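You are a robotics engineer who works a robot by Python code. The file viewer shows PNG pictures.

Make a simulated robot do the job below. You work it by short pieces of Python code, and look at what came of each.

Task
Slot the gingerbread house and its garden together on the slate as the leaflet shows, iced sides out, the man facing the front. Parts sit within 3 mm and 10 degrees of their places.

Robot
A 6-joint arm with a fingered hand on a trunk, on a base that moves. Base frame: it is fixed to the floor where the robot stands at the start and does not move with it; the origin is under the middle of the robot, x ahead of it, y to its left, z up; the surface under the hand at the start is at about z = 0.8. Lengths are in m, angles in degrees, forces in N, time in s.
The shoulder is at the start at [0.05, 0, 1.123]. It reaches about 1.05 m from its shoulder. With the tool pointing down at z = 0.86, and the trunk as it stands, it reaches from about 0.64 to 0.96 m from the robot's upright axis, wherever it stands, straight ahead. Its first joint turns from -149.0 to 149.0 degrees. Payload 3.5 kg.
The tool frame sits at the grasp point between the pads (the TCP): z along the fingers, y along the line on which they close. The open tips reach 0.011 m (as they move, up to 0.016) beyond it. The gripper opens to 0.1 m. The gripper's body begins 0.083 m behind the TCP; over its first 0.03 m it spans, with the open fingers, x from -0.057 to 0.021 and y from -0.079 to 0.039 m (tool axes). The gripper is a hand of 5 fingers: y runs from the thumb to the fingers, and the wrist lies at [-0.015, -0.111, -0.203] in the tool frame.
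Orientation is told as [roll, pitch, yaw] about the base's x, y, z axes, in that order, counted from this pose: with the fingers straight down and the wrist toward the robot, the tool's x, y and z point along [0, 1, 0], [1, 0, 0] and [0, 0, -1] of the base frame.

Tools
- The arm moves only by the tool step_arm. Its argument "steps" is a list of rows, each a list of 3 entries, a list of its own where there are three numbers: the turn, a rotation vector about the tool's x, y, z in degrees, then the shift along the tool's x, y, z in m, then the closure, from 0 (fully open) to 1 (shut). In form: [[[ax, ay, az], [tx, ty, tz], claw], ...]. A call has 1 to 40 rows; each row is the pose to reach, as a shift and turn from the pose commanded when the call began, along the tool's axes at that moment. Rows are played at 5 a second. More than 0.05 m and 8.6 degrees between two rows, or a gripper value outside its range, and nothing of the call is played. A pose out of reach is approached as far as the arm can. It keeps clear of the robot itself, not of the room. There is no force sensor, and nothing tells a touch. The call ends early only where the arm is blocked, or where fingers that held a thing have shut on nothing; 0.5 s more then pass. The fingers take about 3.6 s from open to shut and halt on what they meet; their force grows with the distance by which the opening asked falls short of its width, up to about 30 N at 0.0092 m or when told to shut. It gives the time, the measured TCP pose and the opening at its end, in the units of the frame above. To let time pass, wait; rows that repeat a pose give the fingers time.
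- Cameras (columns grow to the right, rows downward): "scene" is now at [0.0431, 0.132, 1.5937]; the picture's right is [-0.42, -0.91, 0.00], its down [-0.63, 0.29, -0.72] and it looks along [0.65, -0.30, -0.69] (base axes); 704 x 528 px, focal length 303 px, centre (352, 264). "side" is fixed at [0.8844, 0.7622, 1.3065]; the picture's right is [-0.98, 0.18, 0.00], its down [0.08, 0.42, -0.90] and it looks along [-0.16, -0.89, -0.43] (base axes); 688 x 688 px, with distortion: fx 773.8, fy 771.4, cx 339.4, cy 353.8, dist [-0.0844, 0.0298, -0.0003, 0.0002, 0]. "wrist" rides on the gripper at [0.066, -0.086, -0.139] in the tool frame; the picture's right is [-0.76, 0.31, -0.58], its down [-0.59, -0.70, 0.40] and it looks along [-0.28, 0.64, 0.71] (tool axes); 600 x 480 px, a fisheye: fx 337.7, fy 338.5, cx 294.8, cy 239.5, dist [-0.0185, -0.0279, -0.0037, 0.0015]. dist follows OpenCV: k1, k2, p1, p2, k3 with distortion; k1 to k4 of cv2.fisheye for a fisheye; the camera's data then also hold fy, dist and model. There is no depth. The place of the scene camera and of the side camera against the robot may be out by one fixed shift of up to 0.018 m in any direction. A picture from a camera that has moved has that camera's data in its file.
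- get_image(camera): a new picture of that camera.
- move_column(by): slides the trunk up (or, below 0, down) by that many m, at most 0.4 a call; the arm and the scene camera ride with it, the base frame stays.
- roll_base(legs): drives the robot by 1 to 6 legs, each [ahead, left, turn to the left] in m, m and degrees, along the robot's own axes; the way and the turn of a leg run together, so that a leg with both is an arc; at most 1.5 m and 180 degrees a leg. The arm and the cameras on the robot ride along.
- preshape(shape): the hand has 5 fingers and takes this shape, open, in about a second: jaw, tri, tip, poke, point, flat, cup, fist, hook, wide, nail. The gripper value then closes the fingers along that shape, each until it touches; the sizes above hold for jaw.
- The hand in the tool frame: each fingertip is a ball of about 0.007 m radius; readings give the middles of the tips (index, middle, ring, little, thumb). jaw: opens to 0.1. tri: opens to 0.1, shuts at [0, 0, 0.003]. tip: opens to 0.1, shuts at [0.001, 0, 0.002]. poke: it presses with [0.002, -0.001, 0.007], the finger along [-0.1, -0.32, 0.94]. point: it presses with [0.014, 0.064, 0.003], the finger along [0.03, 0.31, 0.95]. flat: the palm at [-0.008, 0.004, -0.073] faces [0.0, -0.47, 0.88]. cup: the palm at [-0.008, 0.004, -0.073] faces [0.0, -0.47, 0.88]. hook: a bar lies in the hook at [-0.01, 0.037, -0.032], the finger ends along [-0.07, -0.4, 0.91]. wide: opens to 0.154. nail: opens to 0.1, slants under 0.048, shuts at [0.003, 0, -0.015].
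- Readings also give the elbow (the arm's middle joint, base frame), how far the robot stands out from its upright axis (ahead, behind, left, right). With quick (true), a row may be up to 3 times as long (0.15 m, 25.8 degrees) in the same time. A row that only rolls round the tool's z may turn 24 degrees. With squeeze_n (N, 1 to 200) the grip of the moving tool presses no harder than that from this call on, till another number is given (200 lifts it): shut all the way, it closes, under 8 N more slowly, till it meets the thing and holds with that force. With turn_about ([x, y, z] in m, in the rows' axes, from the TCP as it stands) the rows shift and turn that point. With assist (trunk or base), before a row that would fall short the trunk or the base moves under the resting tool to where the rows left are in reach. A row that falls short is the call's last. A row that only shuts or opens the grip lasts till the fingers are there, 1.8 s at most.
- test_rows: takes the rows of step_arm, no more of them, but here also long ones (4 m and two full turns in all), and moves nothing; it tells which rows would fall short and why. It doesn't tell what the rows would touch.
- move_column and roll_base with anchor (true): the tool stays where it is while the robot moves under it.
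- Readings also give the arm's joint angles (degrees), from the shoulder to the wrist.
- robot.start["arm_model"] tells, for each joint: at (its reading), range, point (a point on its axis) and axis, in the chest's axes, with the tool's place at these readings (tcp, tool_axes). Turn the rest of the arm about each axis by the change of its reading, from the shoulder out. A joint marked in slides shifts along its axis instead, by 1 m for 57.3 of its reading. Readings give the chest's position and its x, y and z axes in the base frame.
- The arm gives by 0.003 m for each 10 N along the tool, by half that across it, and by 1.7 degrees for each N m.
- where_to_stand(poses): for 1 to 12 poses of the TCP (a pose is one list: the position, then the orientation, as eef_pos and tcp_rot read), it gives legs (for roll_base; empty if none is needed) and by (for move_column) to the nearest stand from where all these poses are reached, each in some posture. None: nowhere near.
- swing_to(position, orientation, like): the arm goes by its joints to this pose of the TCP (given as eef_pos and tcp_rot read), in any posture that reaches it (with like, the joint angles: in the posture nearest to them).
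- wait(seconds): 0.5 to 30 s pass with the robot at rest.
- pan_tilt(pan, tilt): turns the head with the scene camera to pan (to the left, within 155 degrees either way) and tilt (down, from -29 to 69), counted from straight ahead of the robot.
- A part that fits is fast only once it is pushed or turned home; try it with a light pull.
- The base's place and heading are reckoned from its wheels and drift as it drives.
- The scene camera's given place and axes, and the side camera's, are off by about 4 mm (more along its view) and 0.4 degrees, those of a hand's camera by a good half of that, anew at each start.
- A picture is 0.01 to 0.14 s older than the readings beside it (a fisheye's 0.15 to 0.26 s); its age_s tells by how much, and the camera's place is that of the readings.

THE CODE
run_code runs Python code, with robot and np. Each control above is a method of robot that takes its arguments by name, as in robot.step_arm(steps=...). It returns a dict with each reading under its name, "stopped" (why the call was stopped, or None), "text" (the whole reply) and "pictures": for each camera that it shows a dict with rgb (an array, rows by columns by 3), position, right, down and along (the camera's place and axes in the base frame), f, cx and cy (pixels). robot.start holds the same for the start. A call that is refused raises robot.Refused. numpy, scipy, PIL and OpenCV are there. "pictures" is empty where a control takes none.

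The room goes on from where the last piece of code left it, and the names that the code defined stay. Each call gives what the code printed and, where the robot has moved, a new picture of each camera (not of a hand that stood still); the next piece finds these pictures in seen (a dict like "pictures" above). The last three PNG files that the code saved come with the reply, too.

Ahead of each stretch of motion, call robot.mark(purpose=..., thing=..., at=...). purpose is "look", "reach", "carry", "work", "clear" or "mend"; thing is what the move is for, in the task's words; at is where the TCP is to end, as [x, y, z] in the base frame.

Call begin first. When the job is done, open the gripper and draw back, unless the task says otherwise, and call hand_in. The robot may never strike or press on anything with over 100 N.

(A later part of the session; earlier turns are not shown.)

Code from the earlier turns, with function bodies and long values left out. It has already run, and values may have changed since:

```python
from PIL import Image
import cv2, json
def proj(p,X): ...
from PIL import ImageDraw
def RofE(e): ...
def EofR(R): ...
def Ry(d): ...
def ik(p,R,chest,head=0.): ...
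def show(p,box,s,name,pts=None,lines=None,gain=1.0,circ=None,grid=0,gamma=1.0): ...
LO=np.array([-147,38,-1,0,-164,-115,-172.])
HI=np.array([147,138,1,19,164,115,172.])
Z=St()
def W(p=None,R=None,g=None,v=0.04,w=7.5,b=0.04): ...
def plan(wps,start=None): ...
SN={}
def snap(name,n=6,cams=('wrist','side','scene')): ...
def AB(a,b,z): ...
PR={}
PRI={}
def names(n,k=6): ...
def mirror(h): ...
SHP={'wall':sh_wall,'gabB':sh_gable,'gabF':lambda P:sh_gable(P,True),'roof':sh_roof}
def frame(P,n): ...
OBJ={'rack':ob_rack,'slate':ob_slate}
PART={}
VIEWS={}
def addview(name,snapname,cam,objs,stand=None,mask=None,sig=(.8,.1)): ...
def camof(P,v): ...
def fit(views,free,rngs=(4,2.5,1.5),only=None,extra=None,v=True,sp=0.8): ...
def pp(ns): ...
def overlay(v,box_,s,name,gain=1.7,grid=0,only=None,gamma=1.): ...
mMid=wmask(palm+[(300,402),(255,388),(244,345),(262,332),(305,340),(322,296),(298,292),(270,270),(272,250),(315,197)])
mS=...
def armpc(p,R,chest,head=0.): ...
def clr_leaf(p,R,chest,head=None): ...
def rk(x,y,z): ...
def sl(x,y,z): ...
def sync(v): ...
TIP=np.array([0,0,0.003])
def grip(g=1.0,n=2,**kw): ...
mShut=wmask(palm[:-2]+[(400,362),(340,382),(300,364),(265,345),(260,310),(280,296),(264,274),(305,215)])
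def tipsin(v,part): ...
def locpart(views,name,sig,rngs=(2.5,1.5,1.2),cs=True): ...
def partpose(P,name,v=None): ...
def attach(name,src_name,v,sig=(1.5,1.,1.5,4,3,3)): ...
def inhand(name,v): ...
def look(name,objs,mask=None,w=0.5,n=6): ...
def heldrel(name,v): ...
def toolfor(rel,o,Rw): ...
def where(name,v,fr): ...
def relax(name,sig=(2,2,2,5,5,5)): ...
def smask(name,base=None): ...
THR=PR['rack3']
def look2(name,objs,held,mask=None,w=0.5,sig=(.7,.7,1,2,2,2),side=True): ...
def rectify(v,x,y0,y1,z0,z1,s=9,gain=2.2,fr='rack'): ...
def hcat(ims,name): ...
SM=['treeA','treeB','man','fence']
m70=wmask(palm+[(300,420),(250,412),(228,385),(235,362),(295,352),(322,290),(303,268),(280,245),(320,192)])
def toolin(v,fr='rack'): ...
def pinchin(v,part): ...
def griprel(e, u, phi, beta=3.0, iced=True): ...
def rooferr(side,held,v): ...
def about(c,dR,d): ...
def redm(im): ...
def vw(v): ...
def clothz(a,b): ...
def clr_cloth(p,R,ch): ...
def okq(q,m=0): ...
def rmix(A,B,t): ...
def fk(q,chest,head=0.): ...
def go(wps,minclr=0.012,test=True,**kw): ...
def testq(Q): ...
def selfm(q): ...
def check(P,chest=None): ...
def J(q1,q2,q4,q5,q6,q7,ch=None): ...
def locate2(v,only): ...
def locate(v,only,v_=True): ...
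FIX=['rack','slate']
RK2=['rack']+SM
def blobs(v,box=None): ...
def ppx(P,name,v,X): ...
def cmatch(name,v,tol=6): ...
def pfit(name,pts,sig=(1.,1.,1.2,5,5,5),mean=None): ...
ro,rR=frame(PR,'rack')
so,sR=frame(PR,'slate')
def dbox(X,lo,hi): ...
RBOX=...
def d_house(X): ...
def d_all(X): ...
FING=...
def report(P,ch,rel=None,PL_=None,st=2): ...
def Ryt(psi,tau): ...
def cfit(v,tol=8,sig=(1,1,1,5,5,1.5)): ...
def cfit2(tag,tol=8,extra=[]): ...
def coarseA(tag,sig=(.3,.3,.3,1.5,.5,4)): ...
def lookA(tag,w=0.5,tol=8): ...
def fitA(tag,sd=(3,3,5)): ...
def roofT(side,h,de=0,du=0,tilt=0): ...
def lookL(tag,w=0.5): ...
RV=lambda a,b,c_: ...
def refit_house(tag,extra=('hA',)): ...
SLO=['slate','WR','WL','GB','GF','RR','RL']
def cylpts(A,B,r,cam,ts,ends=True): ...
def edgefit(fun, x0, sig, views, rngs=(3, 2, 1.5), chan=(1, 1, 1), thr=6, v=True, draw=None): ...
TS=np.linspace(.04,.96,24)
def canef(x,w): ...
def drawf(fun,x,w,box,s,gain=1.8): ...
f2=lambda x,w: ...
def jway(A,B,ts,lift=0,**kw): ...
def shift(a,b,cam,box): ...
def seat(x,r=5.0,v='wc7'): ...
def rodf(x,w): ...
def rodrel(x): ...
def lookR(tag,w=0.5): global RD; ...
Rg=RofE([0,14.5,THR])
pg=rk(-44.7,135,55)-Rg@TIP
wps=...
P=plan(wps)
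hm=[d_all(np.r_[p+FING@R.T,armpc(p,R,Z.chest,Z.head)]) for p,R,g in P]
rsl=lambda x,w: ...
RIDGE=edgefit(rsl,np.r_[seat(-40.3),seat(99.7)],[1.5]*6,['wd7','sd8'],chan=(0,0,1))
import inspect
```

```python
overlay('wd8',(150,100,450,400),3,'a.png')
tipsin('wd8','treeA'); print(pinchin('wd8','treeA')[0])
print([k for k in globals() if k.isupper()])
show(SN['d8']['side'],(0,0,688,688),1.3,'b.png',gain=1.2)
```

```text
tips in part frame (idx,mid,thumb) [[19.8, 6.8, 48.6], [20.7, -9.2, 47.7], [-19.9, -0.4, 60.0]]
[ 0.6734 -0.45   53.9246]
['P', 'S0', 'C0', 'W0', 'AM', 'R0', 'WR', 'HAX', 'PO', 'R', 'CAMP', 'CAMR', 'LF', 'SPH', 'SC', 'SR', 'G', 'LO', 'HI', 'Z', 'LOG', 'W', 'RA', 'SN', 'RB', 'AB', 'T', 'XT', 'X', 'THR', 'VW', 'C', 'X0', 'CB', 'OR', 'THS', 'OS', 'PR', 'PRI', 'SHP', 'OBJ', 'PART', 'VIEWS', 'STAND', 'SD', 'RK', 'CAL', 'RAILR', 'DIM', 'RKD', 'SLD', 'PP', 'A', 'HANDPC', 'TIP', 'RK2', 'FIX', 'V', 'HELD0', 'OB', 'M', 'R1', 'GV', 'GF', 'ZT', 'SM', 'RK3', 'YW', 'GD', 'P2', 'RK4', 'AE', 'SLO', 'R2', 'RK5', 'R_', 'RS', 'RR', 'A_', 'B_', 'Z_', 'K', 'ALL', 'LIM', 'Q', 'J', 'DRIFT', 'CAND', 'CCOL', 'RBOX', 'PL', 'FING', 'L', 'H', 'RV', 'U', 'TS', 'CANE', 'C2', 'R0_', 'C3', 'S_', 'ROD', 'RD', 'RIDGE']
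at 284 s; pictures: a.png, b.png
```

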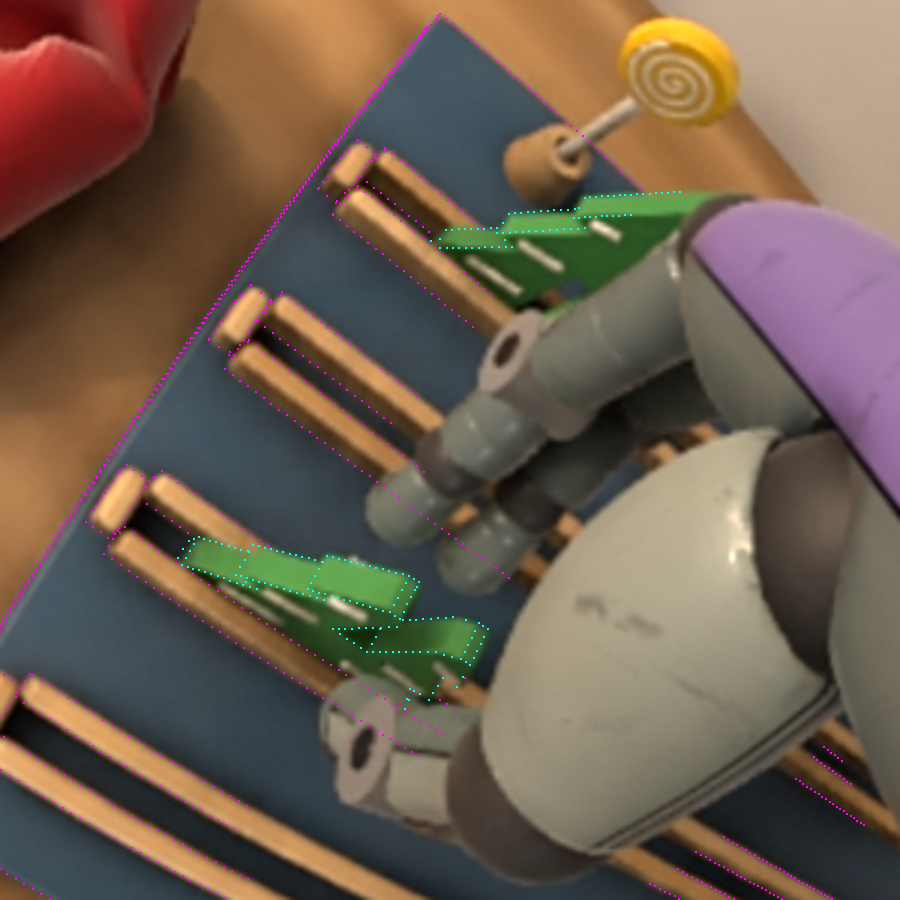

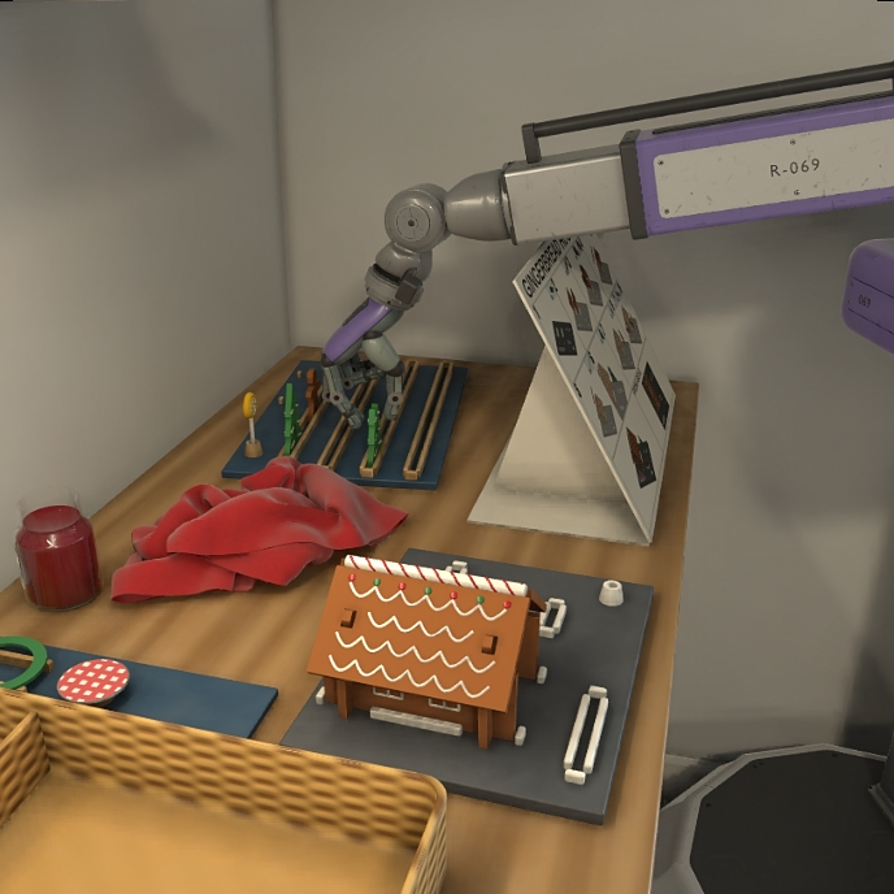

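```python
sync('wd8'); c,Rw=pinchin('wd8','treeA')
p1=Z.p+Rw@(np.array([0.7,0,47])-c)/1000
p2=Z.p+Rw@(np.array([5.5,0,47])-c)/1000
robot.mark(purpose='reach',thing='tree half with the top slot',at=p2.tolist())
go([W(p1,g=0.85,v=0.004,b=0.003),W(p2,g=0.87,v=0.003)],minclr=0.006)
grip(1.0,2,squeeze_n=8)
look('d9',RK2,w=0); relax('treeA',[1,2,.5,2,8,1]); locpart(['wd9'],'treeA',[.7,.7,0,0,5,.5]); tipsin('wd9','treeA'); where('treeA','wd9','rack')
overlay('wd9',(150,100,450,400),3,'a.png')
```

```text
sync [ 0.08 -0.11 -0.83] [ 0.12  0.22 -0.06]
rows 6 ok True qmin [ 22.6  77.5   0.    5.7   2.9 -55.9  -7.5] qmax [ 22.7  78.    0.    6.    3.  -55.4  -7.5] leaf clr 0.008 at 4 self 64.1
t 286.9 stopped None pos [0.7802, -0.31, 0.858] [0.1, 14.8, -16.6] gap 0.0146 q [23.1, 77.5, 0.0, 6.0, 3.1, -55.5, -7.9] chest [0.149, -0.0818, 1.2096] err mm [-1.6 -1.9 -0.7] deg [0.06 0.04 0.07]
t 289.1 stopped None pos [0.7802, -0.3098, 0.8581] [0.1, 14.8, -16.6] gap 0.0068 q [23.1, 77.5, 0.0, 6.0, 3.1, -55.4, -8.0] chest [0.1491, -0.0818, 1.2096] err mm [-1.6 -1.7 -0.6] deg [0.06 0.04 0.07]
[[0.0087, 0.0097, 0.0033], [-0.0086, 0.0089, 0.0037], [-0.023, -0.019, -0.05], [-0.0307, -0.018, -0.0593], [0.0011, -0.0075, 0.0031]]
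gap 0.0068 [[0.0087, 0.0097, 0.0033], [-0.0086, 0.0089, 0.0037], [0.0011, -0.0075, 0.0031]]
coarse 0.69 -> 0.78 [0.9 1.9 0.5]
wd9 rack 720/754 0.19
vd9_0=-0.05(0.11)  vd9_1=1.82(0.10)  vd9_2=0.47(0.22)  vd9_3=0.01(0.08)  vd9_4=-0.13(0.09)  vd9_5=-0.11(0.03)
coarse 0.57 -> 0.65 [ 0.6 -0.1  3.5  0.2]
wd9 treeA 43/60 0.34
treeA_0=-44.23(0.51)  treeA_1=135.57(0.33)  treeA_2=-0.00(0.50)  treeA_3=0.36(0.82)  treeA_4=2.55(0.52)  treeA_5=-0.15(0.88)
tips in part frame (idx,mid,thumb) [[10.2, 9.3, 44.8], [9.4, -8.0, 44.7], [-6.5, 1.6, 48.7]]
treeA in rack [-44.23 135.57  -0.  ] yaw,pitch,roll [-0.14  2.55  0.36]
at 289 s; pictures: scene, wrist, side, a.png
```

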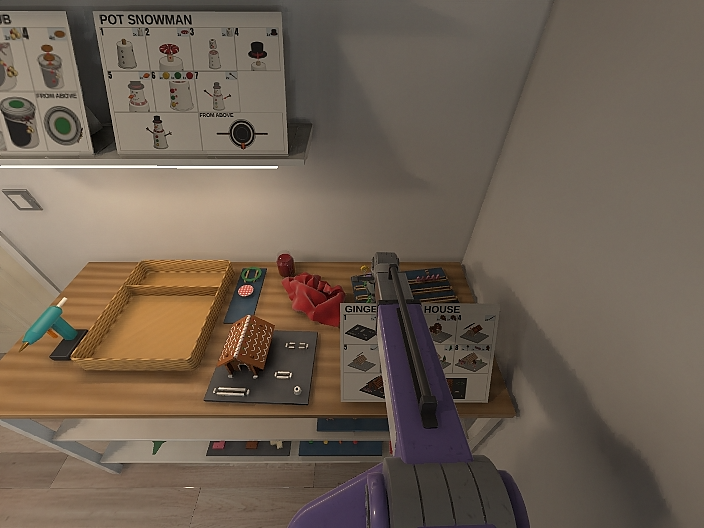

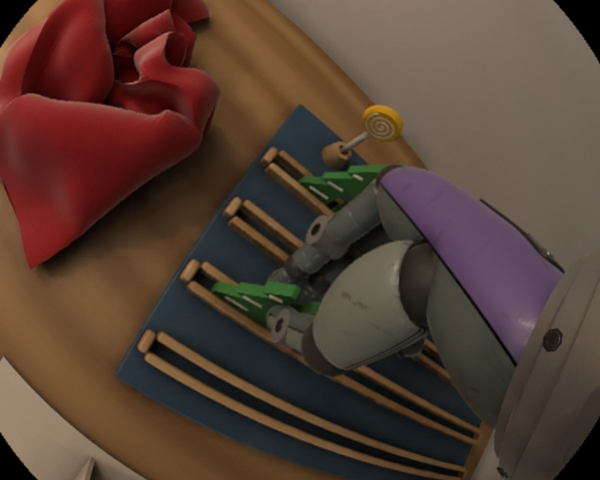

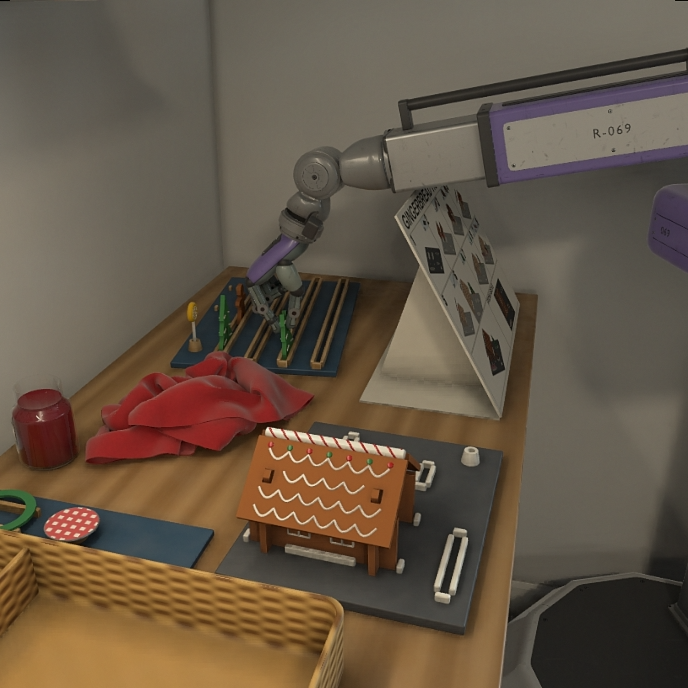

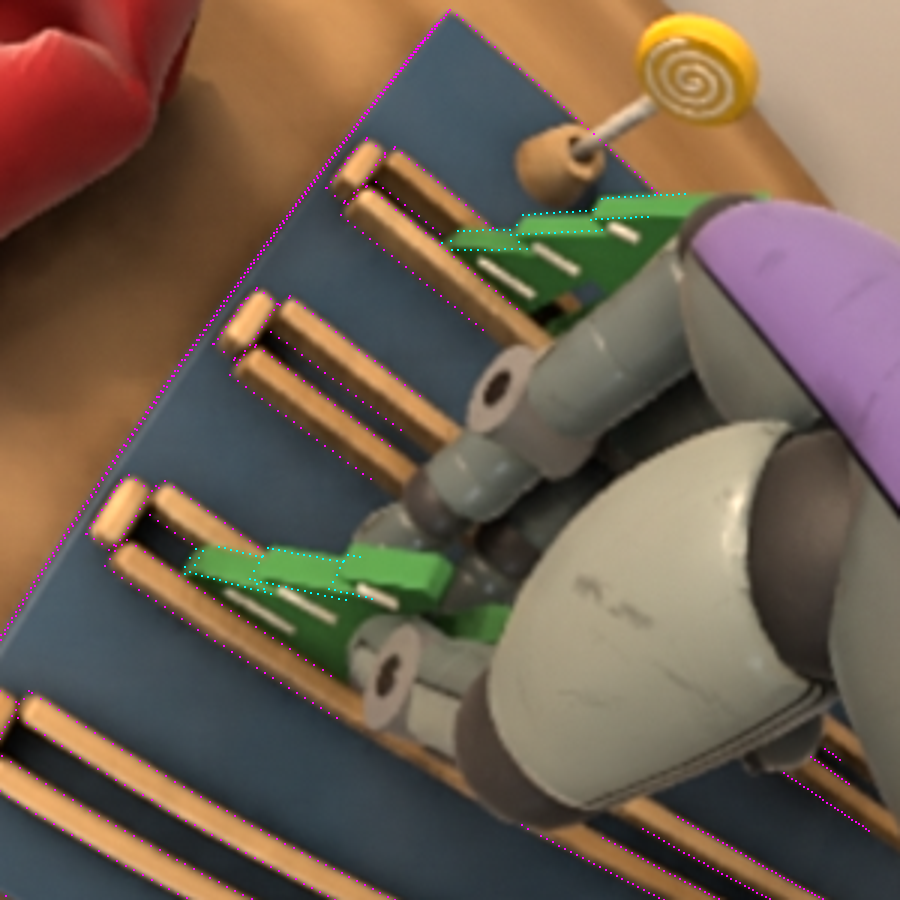

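```python
print(mShut.shape,mShut.dtype,mShut.max())
mT=mShut.copy()
poly=np.array([(300,500),(470,500),(500,590),(492,632),(440,622),(418,607),(362,607),(340,648),(340,700),(300,700)])/3+[150,100]
cv2.fillPoly(mT,[np.round(poly).astype(np.int32)],int(mShut.max()))
addview('wd9t','d9','wrist',['treeA'],None,mT)
relax('treeA',[1,2,.5,2,8,1]); locpart(['wd9t'],'treeA',[.7,.7,0,0,3,.5]); tipsin('wd9t','treeA'); where('treeA','wd9t','rack')
overlay('wd9t',(190,250,340,360),6,'a.png')
print(SHP['treeA'])
```

```text
(480, 600) uint8 1
coarse 0.58 -> 0.66 [-0.2  0.2  2.4 -0. ]
wd9t treeA 100/113 0.24
treeA_0=-44.28(0.17)  treeA_1=134.95(0.36)  treeA_2=-0.01(0.49)  treeA_3=-0.00(0.37)  treeA_4=4.46(0.22)  treeA_5=-0.14(0.42)
tips in part frame (idx,mid,thumb) [[8.8, 9.6, 45.2], [8.0, -7.7, 45.0], [-8.1, 2.0, 48.5]]
treeA in rack [-44.28 134.95  -0.01] yaw,pitch,roll [-0.14  4.46 -0.01]
<function sh_treeA at 0x7f0c9aaa4e00>
at 289 s; pictures: a.png
```

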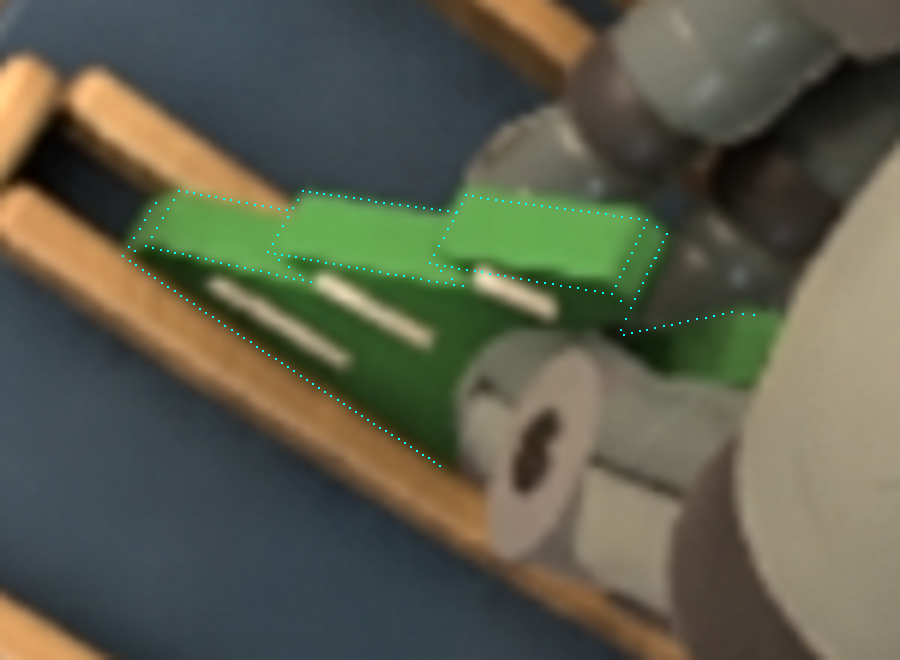

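```python
attach('hT','treeA','wd9t'); inhand('hT','wd9t'); sync('wd9')
SM.remove('treeA'); RK2=['rack']+SM
print(RBOX.keys())
p1=Z.p+rR@np.array([1.6,0,14])/1000; p2=Z.p+rR@np.array([4,0,50])/1000
robot.mark(purpose='carry',thing='tree half with the top slot',at=(sl(60,-90,47)).tolist())
go([W(p1,v=0.005,b=0.005),W(p2,v=0.015)],minclr=0.006)
x,rel=look2('e1',RK2+['hT'],'hT',mask=mT,side=False,sig=(1,2,1,4,4,3))
overlay('we1',(190,250,340,360),6,'a.png')
```

```text
pinch point in part [-0.68  0.88 47.25] normal in tool [ -0.1  79.7 -10.3] e in tool [89.8  0.2  0. ]
sync [-1.38  0.82 -0.13] [0.   0.01 0.07]
dict_keys(['treeA', 'treeB', 'man', 'lolly', 'fence', 'rails'])
rows 8 ok True qmin [ 22.5  77.5   0.    5.7   2.8 -60.3  -7.5] qmax [ 22.5  82.4   0.    5.9   3.  -55.5  -7.2] leaf clr 0.009 at 0 self 59.7
t 291.0 stopped None pos [0.7855, -0.31, 0.9086] [0.1, 14.8, -16.6] gap 0.0068 q [23.0, 82.4, 0.0, 5.7, 2.9, -60.3, -7.4] chest [0.1491, -0.0817, 1.2096] err mm [ 1.2 -1.5 -0. ] deg [0.06 0.03 0.  ]
gap 0.0068 [[0.0082, 0.011, 0.0035], [-0.0076, 0.0076, 0.004], [0.0011, -0.0076, 0.0016]]
coarse 0.75 -> 0.79 [-0.2  1.5 -0.2]
we1 rack 843/891 0.18
ve1_0=-1.13(0.20)  ve1_1=1.61(0.16)  ve1_2=-0.22(0.27)  ve1_3=-0.02(0.08)  ve1_4=-0.09(0.10)  ve1_5=-0.12(0.03)
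coarse 0.49 -> 0.63 [-0.4  1.1  0.1  6.3  1.7  5. ]
we1 hT 89/119 0.36
hT_0=-0.11(0.55)  hT_1=0.80(0.82)  hT_2=-0.23(1.36)  hT_3=5.77(0.35)  hT_4=1.00(0.47)  hT_5=5.48(0.62)
we1 rack 842/888 0.19|treeB 47/55 0.35|hT 87/120 0.33
pinch point in part [-1.52  0.92 47.12] normal in tool [-5.8 82.6 -4.5] e in tool [84.2  5.8 -0.6]
hT in rack [-44.   135.67  50.1 ] yaw,pitch,roll [-6.   10.22 -0.85]
sync [ 0.48  0.63 -0.44] [-0.03  0.01 -0.08]
at 292 s; pictures: scene, wrist, side, a.png
```

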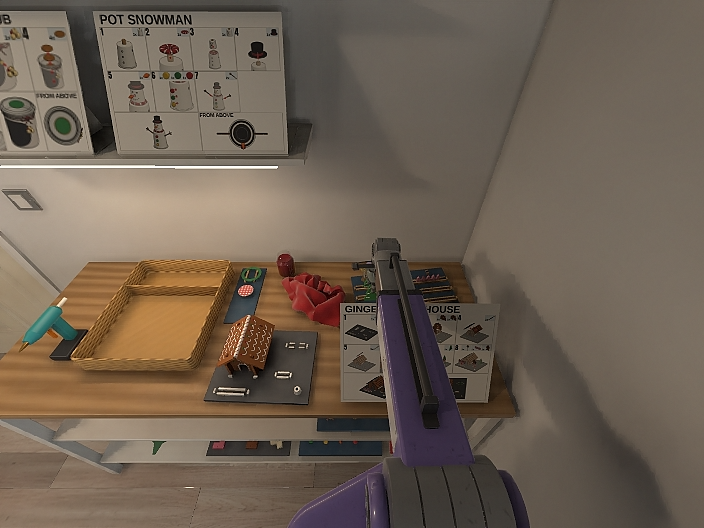

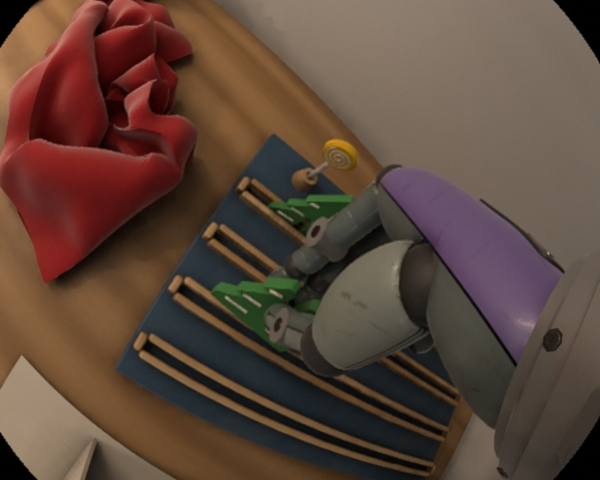

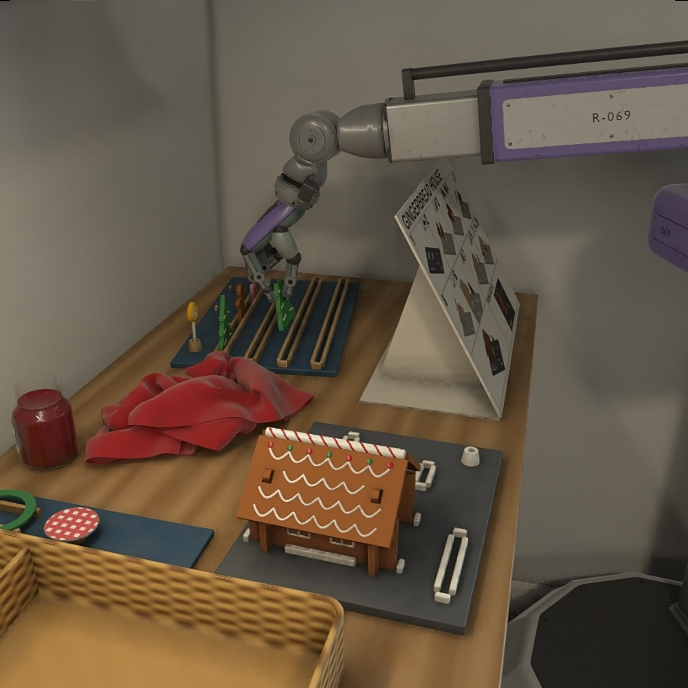

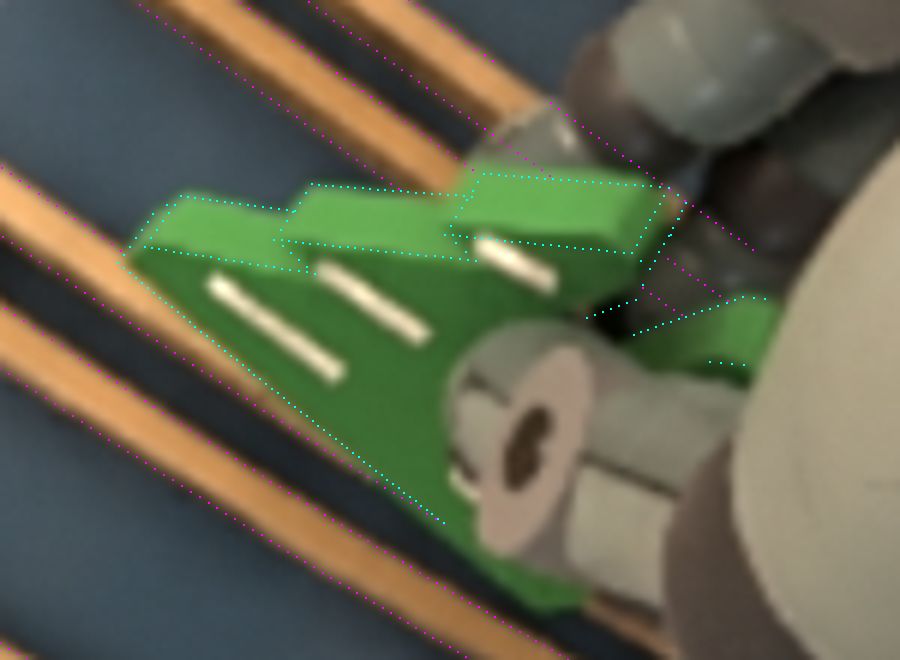

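```python
print({k:round(v,2) for k,v in PR.items() if k.startswith('t') and not k.startswith('tree')})
addview('se1','e1','side',RK2+['hT'],None,smask('e1'))
best=[]
for tw in (6,9,12):
    for k in range(6): PR['hT_%d'%k]=[0,0.8,0,6,0,tw][k]
    relax('hT',(2,2,2,4,4,3))
    locpart(['we1'],'hT',(1.5,1,1,3,3,0)); fit(['we1','se1'],names('hT_'),rngs=(1.5,1.2),only=['hT']); pp(names('hT_')); tipsin('we1','hT'); best.append({n:PR[n] for n in names('hT_')})
    overlay('we1',(190,250,340,360),4,'t%d.png'%tw)
hcat([Image.open('t%d.png'%t) for t in (6,9,12)],'a.png')
overlay('se1',(240,260,330,350),8,'b.png')
```

```text
{'t': np.float64(6.9), 'td': np.float64(39.88), 'tw': np.float64(8.14), 'th': np.float64(12.06), 'tx': np.float64(60.03), 'ty': np.float64(-90.02), 'ts': np.float64(33.77), 'tc': np.float64(16.61), 'tl': np.float64(17.89), 'tb': np.float64(0.05), 'ta': 469, 'tyaw': -25.0, 'tT': 30.0}
coarse 0.66 -> 0.67 [-0.1  0.1 -0.   0.3  0.6]
we1 hT 94/121 0.32
hT_0=-0.20(0.55)  hT_1=0.99(0.81)  hT_2=-0.05(1.32)  hT_3=6.01(0.34)  hT_4=0.89(0.45)  hT_5=5.95(0.58)
we1 hT 89/120 0.37
se1 hT 30/32 0.30
hT_0=0.10(0.29)  hT_1=0.46(0.40)  hT_2=-0.79(0.61)  hT_3=5.76(0.26)  hT_4=0.75(0.33)  hT_5=5.96(0.52)
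tips in part frame (idx,mid,thumb) [[8.8, 10.1, 45.1], [7.1, -6.0, 44.9], [-8.7, 1.0, 48.5]]
coarse 0.66 -> 0.67 [ 0.5 -0.5  0.   0.4  0.2]
we1 hT 96/122 0.29
hT_0=0.36(0.52)  hT_1=0.47(0.77)  hT_2=-0.50(1.23)  hT_3=6.43(0.32)  hT_4=-0.82(0.44)  hT_5=9.15(0.49)
we1 hT 95/120 0.30
se1 hT 30/32 0.33
hT_0=0.58(0.32)  hT_1=0.27(0.44)  hT_2=-0.93(0.69)  hT_3=6.17(0.26)  hT_4=-0.87(0.35)  hT_5=8.60(0.54)
tips in part frame (idx,mid,thumb) [[8.7, 10.1, 45.3], [7.6, -6.1, 44.5], [-8.5, 0.2, 48.3]]
coarse 0.58 -> 0.65 [ 0.  -0.4  0.5  0.6 -1.1]
we1 hT 98/117 0.35
hT_0=0.75(0.51)  hT_1=0.29(0.79)  hT_2=-0.17(1.29)  hT_3=6.03(0.31)  hT_4=-1.69(0.41)  hT_5=9.86(0.53)
we1 hT 98/117 0.36
se1 hT 30/33 0.34
hT_0=1.06(0.30)  hT_1=-0.20(0.42)  hT_2=-1.03(0.66)  hT_3=5.90(0.24)  hT_4=-1.82(0.34)  hT_5=9.78(0.51)
tips in part frame (idx,mid,thumb) [[9.0, 9.9, 45.3], [8.3, -6.2, 44.2], [-7.9, -0.4, 48.2]]
at 292 s; pictures: t12.png, a.png, b.png
```

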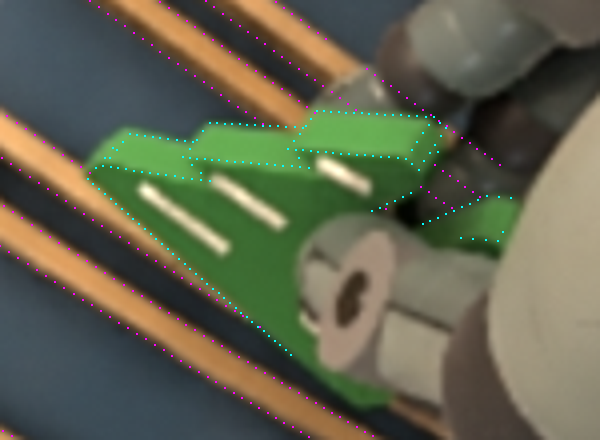

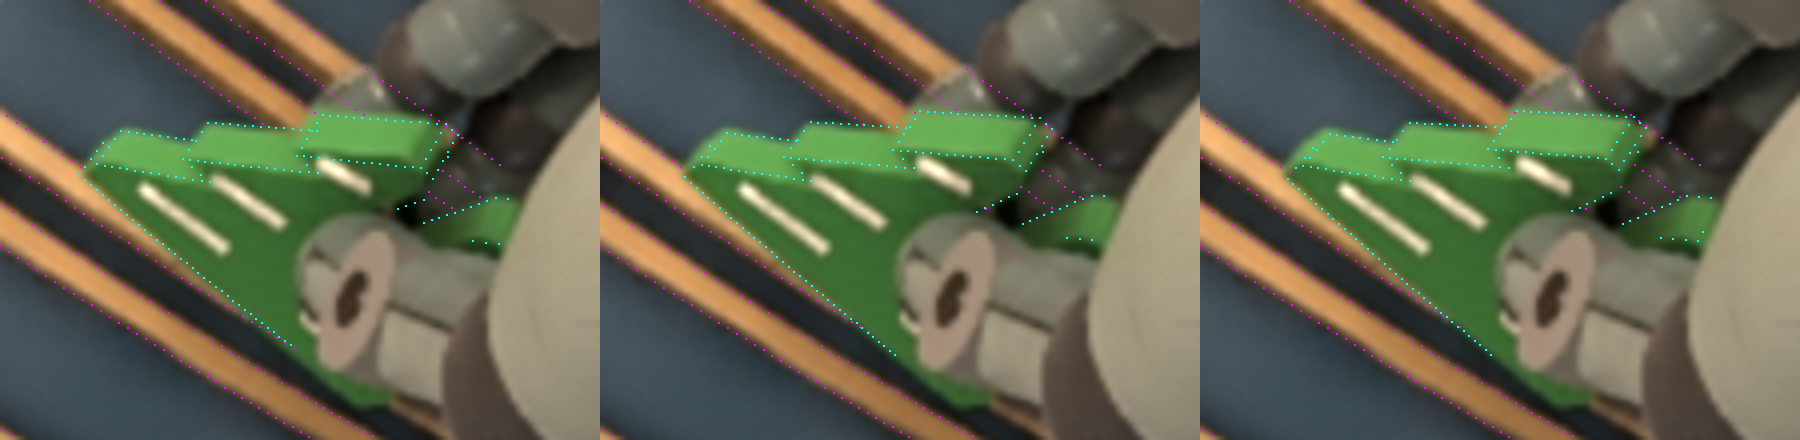

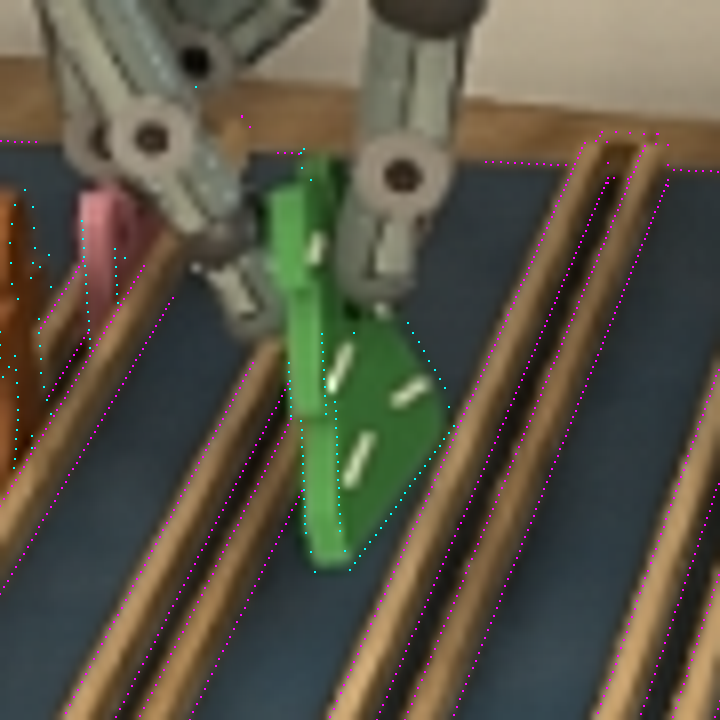

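```python
TA9={n:PR[n] for n in names('treeA_')}
for n,x in zip(names('treeA_'),[-45.0,135.4,0,0,0,0]): PR[n]=x
o,R=frame(PR,'rack'); L=[]
for v in VIEWS:
    if v[0]=='w' and 'treeA' in VIEWS[v]['objs']:
        c=camof(PR,v); cp=R.T@(c['position']*1000-o); d=cp-[-48,135,40]; uv=proj(c,rk(-48,135,40))[0]
        L.append((abs(d[0])/np.linalg.norm(d)**2*338,v,np.round(cp),np.round(uv)))
for l in sorted(L,key=lambda l:-l[0])[:20]: print(l)
```

```text
(np.float64(1.014921738080397), 'wV', array([ 97.,  22., 161.]), array([405., 254.]))
(np.float64(0.9930736220057859), 'wU', array([ 96.,  22., 165.]), array([402., 257.]))
(np.float64(0.9634268238495948), 'wW', array([ 93.,  22., 170.]), array([394., 263.]))
(np.float64(0.756421310128939), 'wd3', array([ 59.,  -3., 171.]), array([-108.,  294.]))
(np.float64(0.7562903903463641), 'wd2', array([ 59.,  -3., 172.]), array([-108.,  295.]))
(np.float64(0.7302694329410913), 'wd1', array([ 58.,  -4., 176.]), array([-106.,  293.]))
(np.float64(0.7090804843613797), 'wT', array([ 86.,  20., 221.]), array([354., 274.]))
(np.float64(0.7082658871916561), 'wd4', array([ 60.,  -3., 184.]), array([-103.,  297.]))
(np.float64(0.6280318028967117), 'wk', array([-125.,   87.,  222.]), array([ 98., 208.]))
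(np.float64(0.6189464897282511), 'wl', array([-123.,   87.,  222.]), array([ 96., 210.]))
(np.float64(0.5352653040178794), 'wm', array([-123.,   86.,  239.]), array([ 93., 220.]))
(np.float64(0.46429305631802087), 'wA', array([-299.,  222.,  375.]), array([173.,  17.]))
(np.float64(0.40446671441818494), 'wd8', array([-91., 201., 213.]), array([270., 312.]))
(np.float64(0.4020427994288338), 'wd9', array([-88., 202., 206.]), array([274., 318.]))
(np.float64(0.4020427994288338), 'wd9t', array([-88., 202., 206.]), array([274., 318.]))
(np.float64(0.3558993289722511), 'wt', array([-125.,  -50.,  221.]), array([-16., 100.]))
(np.float64(0.34733260384790565), 'ws', array([-125.,  -48.,  230.]), array([-14., 107.]))
(np.float64(0.29618939768121944), 'wb2', array([-16., 263., 179.]), array([257., 400.]))
(np.float64(0.2798769509011324), 'wb3', array([-17., 263., 181.]), array([259., 402.]))
(np.float64(0.27320836214776856), 'wb4', array([-16., 263., 188.]), array([267., 404.]))
at 292 s; pictures: none, as the robot has not moved
```

```python
def rectpart(v,part,n,e0,e1,u0,u1,s=8,gain=2.0,poly=True):
    o,R=partpose(PR,part,v); Y,Zz=np.meshgrid(np.arange(e1,e0,-1/s),np.arange(u1,u0,-1/s)); X=np.c_[np.full(Y.size,n),Y.ravel(),Zz.ravel()]@R.T+o
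    uv=proj(camof(PR,v),X/1000).reshape(*Y.shape,2).astype(np.float32)
    im=Image.fromarray(np.clip(cv2.remap(VIEWS[v]['im'],uv[...,0],uv[...,1],cv2.INTER_CUBIC)*gain,0,255).astype(np.uint8)); d=ImageDraw.Draw(im)
    if poly:
        for pl in SHP[PART[part][0]](PR):
            pl=np.array(pl,float)
            for a,b in zip(pl,np.roll(pl,-1,0)):
                for q in np.linspace(a,b,int(np.linalg.norm(a-b))+2): d.point(((e1-q[0])*s,(u1-q[1])*s),fill=(255,0,255)); d.point(((e1-q[0])*s+1,(u1-q[1])*s),fill=(255,0,255))
    d.text((2,2),v,fill=(255,255,0))
    return im
hcat([rectpart('wV','treeA',3.5,-36,36,-5,75,7),rectpart('wk','treeA',-3.5,-36,36,-5,75,7),rectpart('we1','hT',-3.5,-36,36,-5,75,7)],'a.png')
hcat([rectpart('wd8','treeB',-3.5,-36,36,-5,95,7),rectpart('we1','treeB',-3.5,-36,36,-5,95,7),rectpart('wk','treeB',-3.5,-36,36,-5,95,7)],'b.png')
```

```text
at 292 s; pictures: a.png, b.png
```

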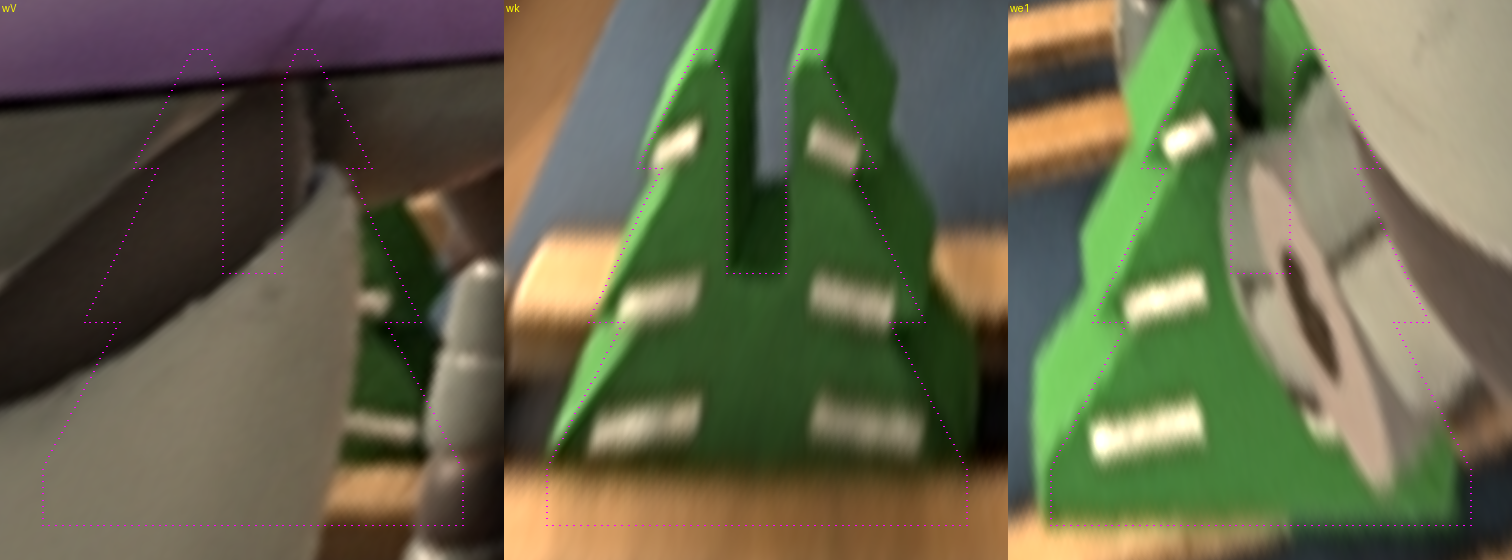

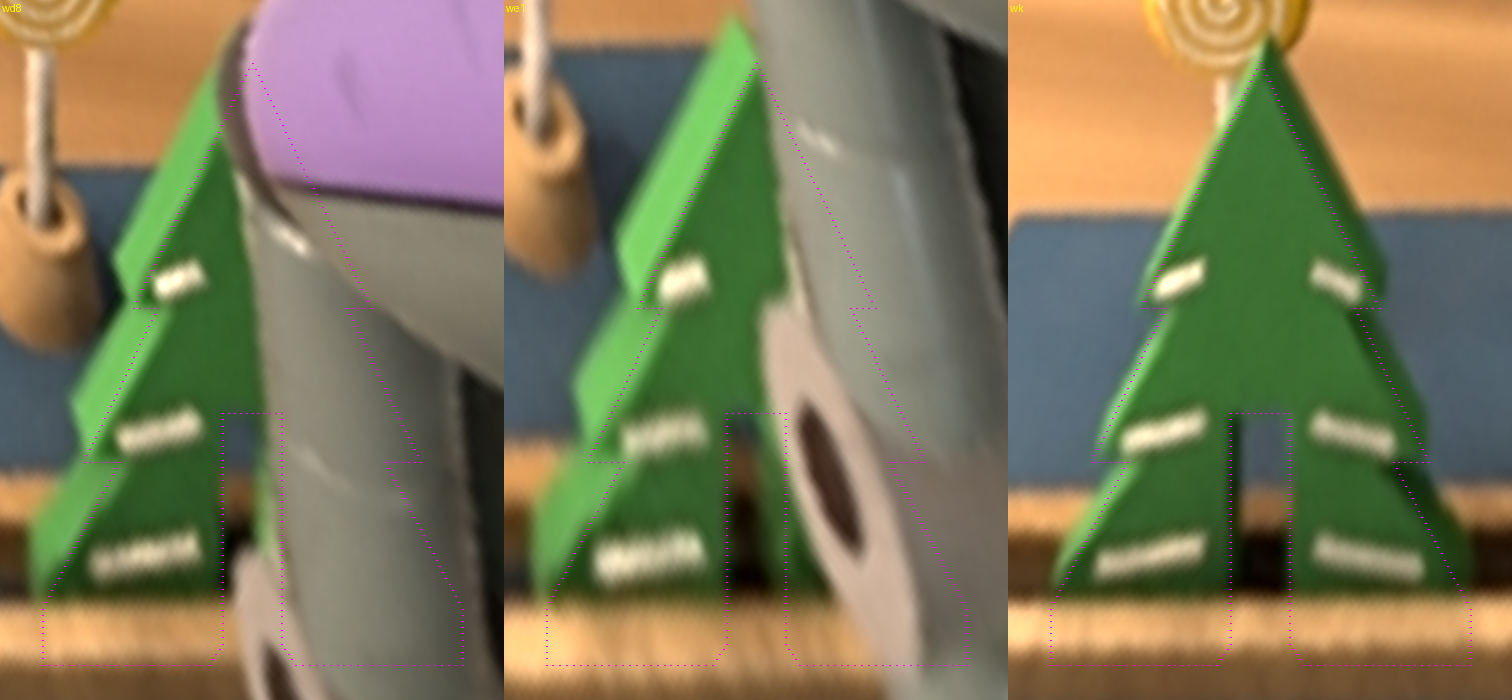

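```python
for k,x,s in [('T0',30,1),('T1',8,2),('T2',19,1),('T3',29.5,1),('T4',23.5,1),('T5',13,1),('T6',51.5,1),('T7',16.5,1),('T8',85,2),('T9',66,2)]: PR[k]=x; PRI[k]=(x,s)
def tiers(P): return [(P['T0'],0),(P['T0'],P['T1']),(P['T2'],P['T3']),(P['T4'],P['T3']),(P['T5'],P['T6']),(P['T7'],P['T6'])]
def sh_treeA(P):
    w=P['T7']*(P['T8']-P['T9'])/(P['T8']-P['T6']); return [mirror(tiers(P)+[(w,P['T9']),(6.2,P['T9']),(4.2,P['T9']-3.5),(4.2,36)])]
def sh_treeB(P): return [mirror([(0,36),(4.2,36),(4.2,3.5),(6.2,0)]+tiers(P)+[(0,P['T8'])])]
SHP['treeA']=sh_treeA; SHP['treeB']=sh_treeB
TN=['T%d'%i for i in range(10)]
for n,x,s in zip(names('treeA_'),[-45.0,135.4,0,0,0,0],[.5,1,.2,.2,.5,.5]): PRI[n]=(x,s)
fit(['wk','wl','wm','wd8','s0'],TN+names('treeA_')+names('treeB_'),rngs=(1.5,1.2,1.0),only=['treeA','treeB']); pp(TN); pp(names('treeA_')); pp(names('treeB_'))
poly=np.array([(440,480),(470,560),(520,580),(590,590),(600,640),(420,640)])/6+[190,250]
mT2=mT.copy(); cv2.fillPoly(mT2,[np.round(poly).astype(np.int32)],1)
addview('we1t','e1','wrist',['hT'],None,mT2)
relax('hT',(2,2,2,4,4,4)); fit(['we1t','se1'],names('hT_'),rngs=(2,1.5,1.2),only=['hT']); pp(names('hT_')); tipsin('we1','hT'); inhand('hT','we1')
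overlay('we1t',(190,250,340,360),6,'a.png')
```

```text
wk treeA 139/151 0.28|treeB 142/154 0.23
wl treeA 141/153 0.32|treeB 144/154 0.23
wm treeA 127/139 0.26|treeB 134/146 0.24
wd8 treeA 132/146 0.33|treeB 62/63 0.31
s0 treeA 50/52 0.32|treeB 58/59 0.23
T0=30.52(0.16)  T1=9.38(0.45)  T2=16.99(0.31)  T3=29.20(0.27)  T4=23.55(0.12)  T5=11.56(0.21)  T6=51.11(0.24)  T7=17.48(0.11)  T8=85.77(0.33)  T9=67.06(0.21)
treeA_0=-45.06(0.15)  treeA_1=135.15(0.12)  treeA_2=-0.02(0.15)  treeA_3=0.14(0.12)  treeA_4=-0.19(0.17)  treeA_5=-0.14(0.18)
treeB_0=54.85(0.29)  treeB_1=125.19(0.07)  treeB_2=0.00(0.05)  treeB_3=0.02(0.05)  treeB_4=0.23(0.32)  treeB_5=-0.19(0.29)
we1t hT 134/143 0.29
se1 hT 29/32 0.39
hT_0=1.04(0.30)  hT_1=-0.34(0.44)  hT_2=-1.48(0.68)  hT_3=5.99(0.22)  hT_4=-0.53(0.29)  hT_5=8.65(0.34)
tips in part frame (idx,mid,thumb) [[9.3, 9.7, 44.7], [8.3, -6.4, 43.9], [-7.9, -0.2, 47.7]]
pinch point in part [-0.3  -0.07 45.72] normal in tool [-8.7 80.3 -4.4] e in tool [81.2  8.8  1. ]
at 292 s; pictures: a.png
```

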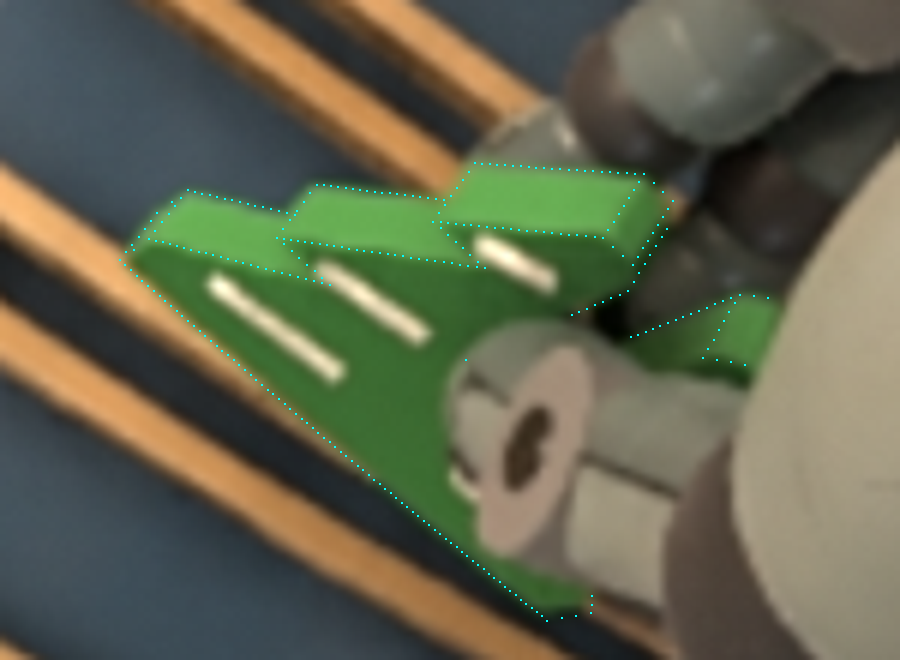

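```python
RBOX.pop('treeA')
rel=heldrel('hT','we1')
for lean in (0,2,4):
  for dz in (0,20):
    pT,RT=toolfor(rel,sl(60,-90,dz),sR@Ry(lean)); print(lean,dz,np.round(pT,4),np.round(EofR(RT),1),np.round(ik(pT,RT,Z.chest,Z.head),1),round(clr_leaf(pT,RT,Z.chest),3))
print(LO,HI)
o,R=frame(PR,'slate'); L=[]
for v in VIEWS:
    if v[0]=='w' and 'slate' in VIEWS[v]['objs']:
        c=camof(PR,v); cp=R.T@(c['position']*1000-o); d=cp-[60,-90,5]; uv=proj(c,sl(60,-90,5))[0]
        if 0<uv[0]<600 and 0<uv[1]<480 and mShut[int(uv[1]),int(uv[0])]: L.append((np.linalg.norm(d),v,np.round(cp),np.round(uv)))
L.sort(key=lambda l:l[0]); print(L[:8])
ims=[]
for l in L[:3]:
    u=l[3].astype(int); overlay(l[1],(u[0]-70,u[1]-70,u[0]+70,u[1]+70),4,'t.png'); ims.append(Image.open('t.png').copy())
hcat(ims,'a.png')
```

```text
0 0 [ 0.7404 -0.0128  0.8593] [  1.7   4.2 -18.1] [-10.7  72.7   0.   -0.4 -19.9 -44.3  39.8] 0.072
0 20 [ 0.7404 -0.0128  0.8793] [  1.7   4.2 -18.1] [-10.7  75.1   0.   -0.7 -19.1 -46.5  38.7] 0.078
2 0 [ 0.7419 -0.0135  0.8593] [  2.    6.1 -18.1] [-10.   73.3   0.   -0.1 -17.3 -46.1  37.5] 0.069
2 20 [ 0.7419 -0.0135  0.8793] [  2.    6.1 -18.1] [-10.   75.6   0.   -0.4 -16.7 -48.3  36.6] 0.074
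4 0 [ 0.7434 -0.0143  0.8592] [  2.3   8.1 -18. ] [ -9.4  73.9   0.    0.3 -14.9 -47.9  35.4] 0.066
4 20 [ 0.7434 -0.0143  0.8792] [  2.3   8.1 -18. ] [ -9.4  76.2   0.    0.  -14.4 -50.1  34.6] 0.071
[-147.   60.   -1.    0. -164. -115. -172.] [147. 138.   1.  19. 164. 115. 172.]
[(np.float64(265.2297792572358), 'ww', array([ 53., -11., 258.]), array([  6., 316.])), (np.float64(276.65901877694466), 'wQ', array([ 63., 117., 188.]), array([292., 206.])), (np.float64(281.82875030417705), 'wP', array([ 63., 117., 196.]), array([288., 211.])), (np.float64(284.95933187280434), 'wO', array([ 64., 119., 199.]), array([288., 213.])), (np.float64(288.4711045449341), 'wv', array([ 54., -15., 283.]), array([ 10., 325.])), (np.float64(292.11906813475025), 'wN', array([ 67., 120., 208.]), array([285., 221.])), (np.float64(294.46299863951265), 'wa9', array([ 155., -100.,  284.]), array([455., 118.])), (np.float64(294.58395232592324), 'wa8', array([155., -99., 284.]), array([452., 117.]))]
at 292 s; pictures: t.png, a.png
```

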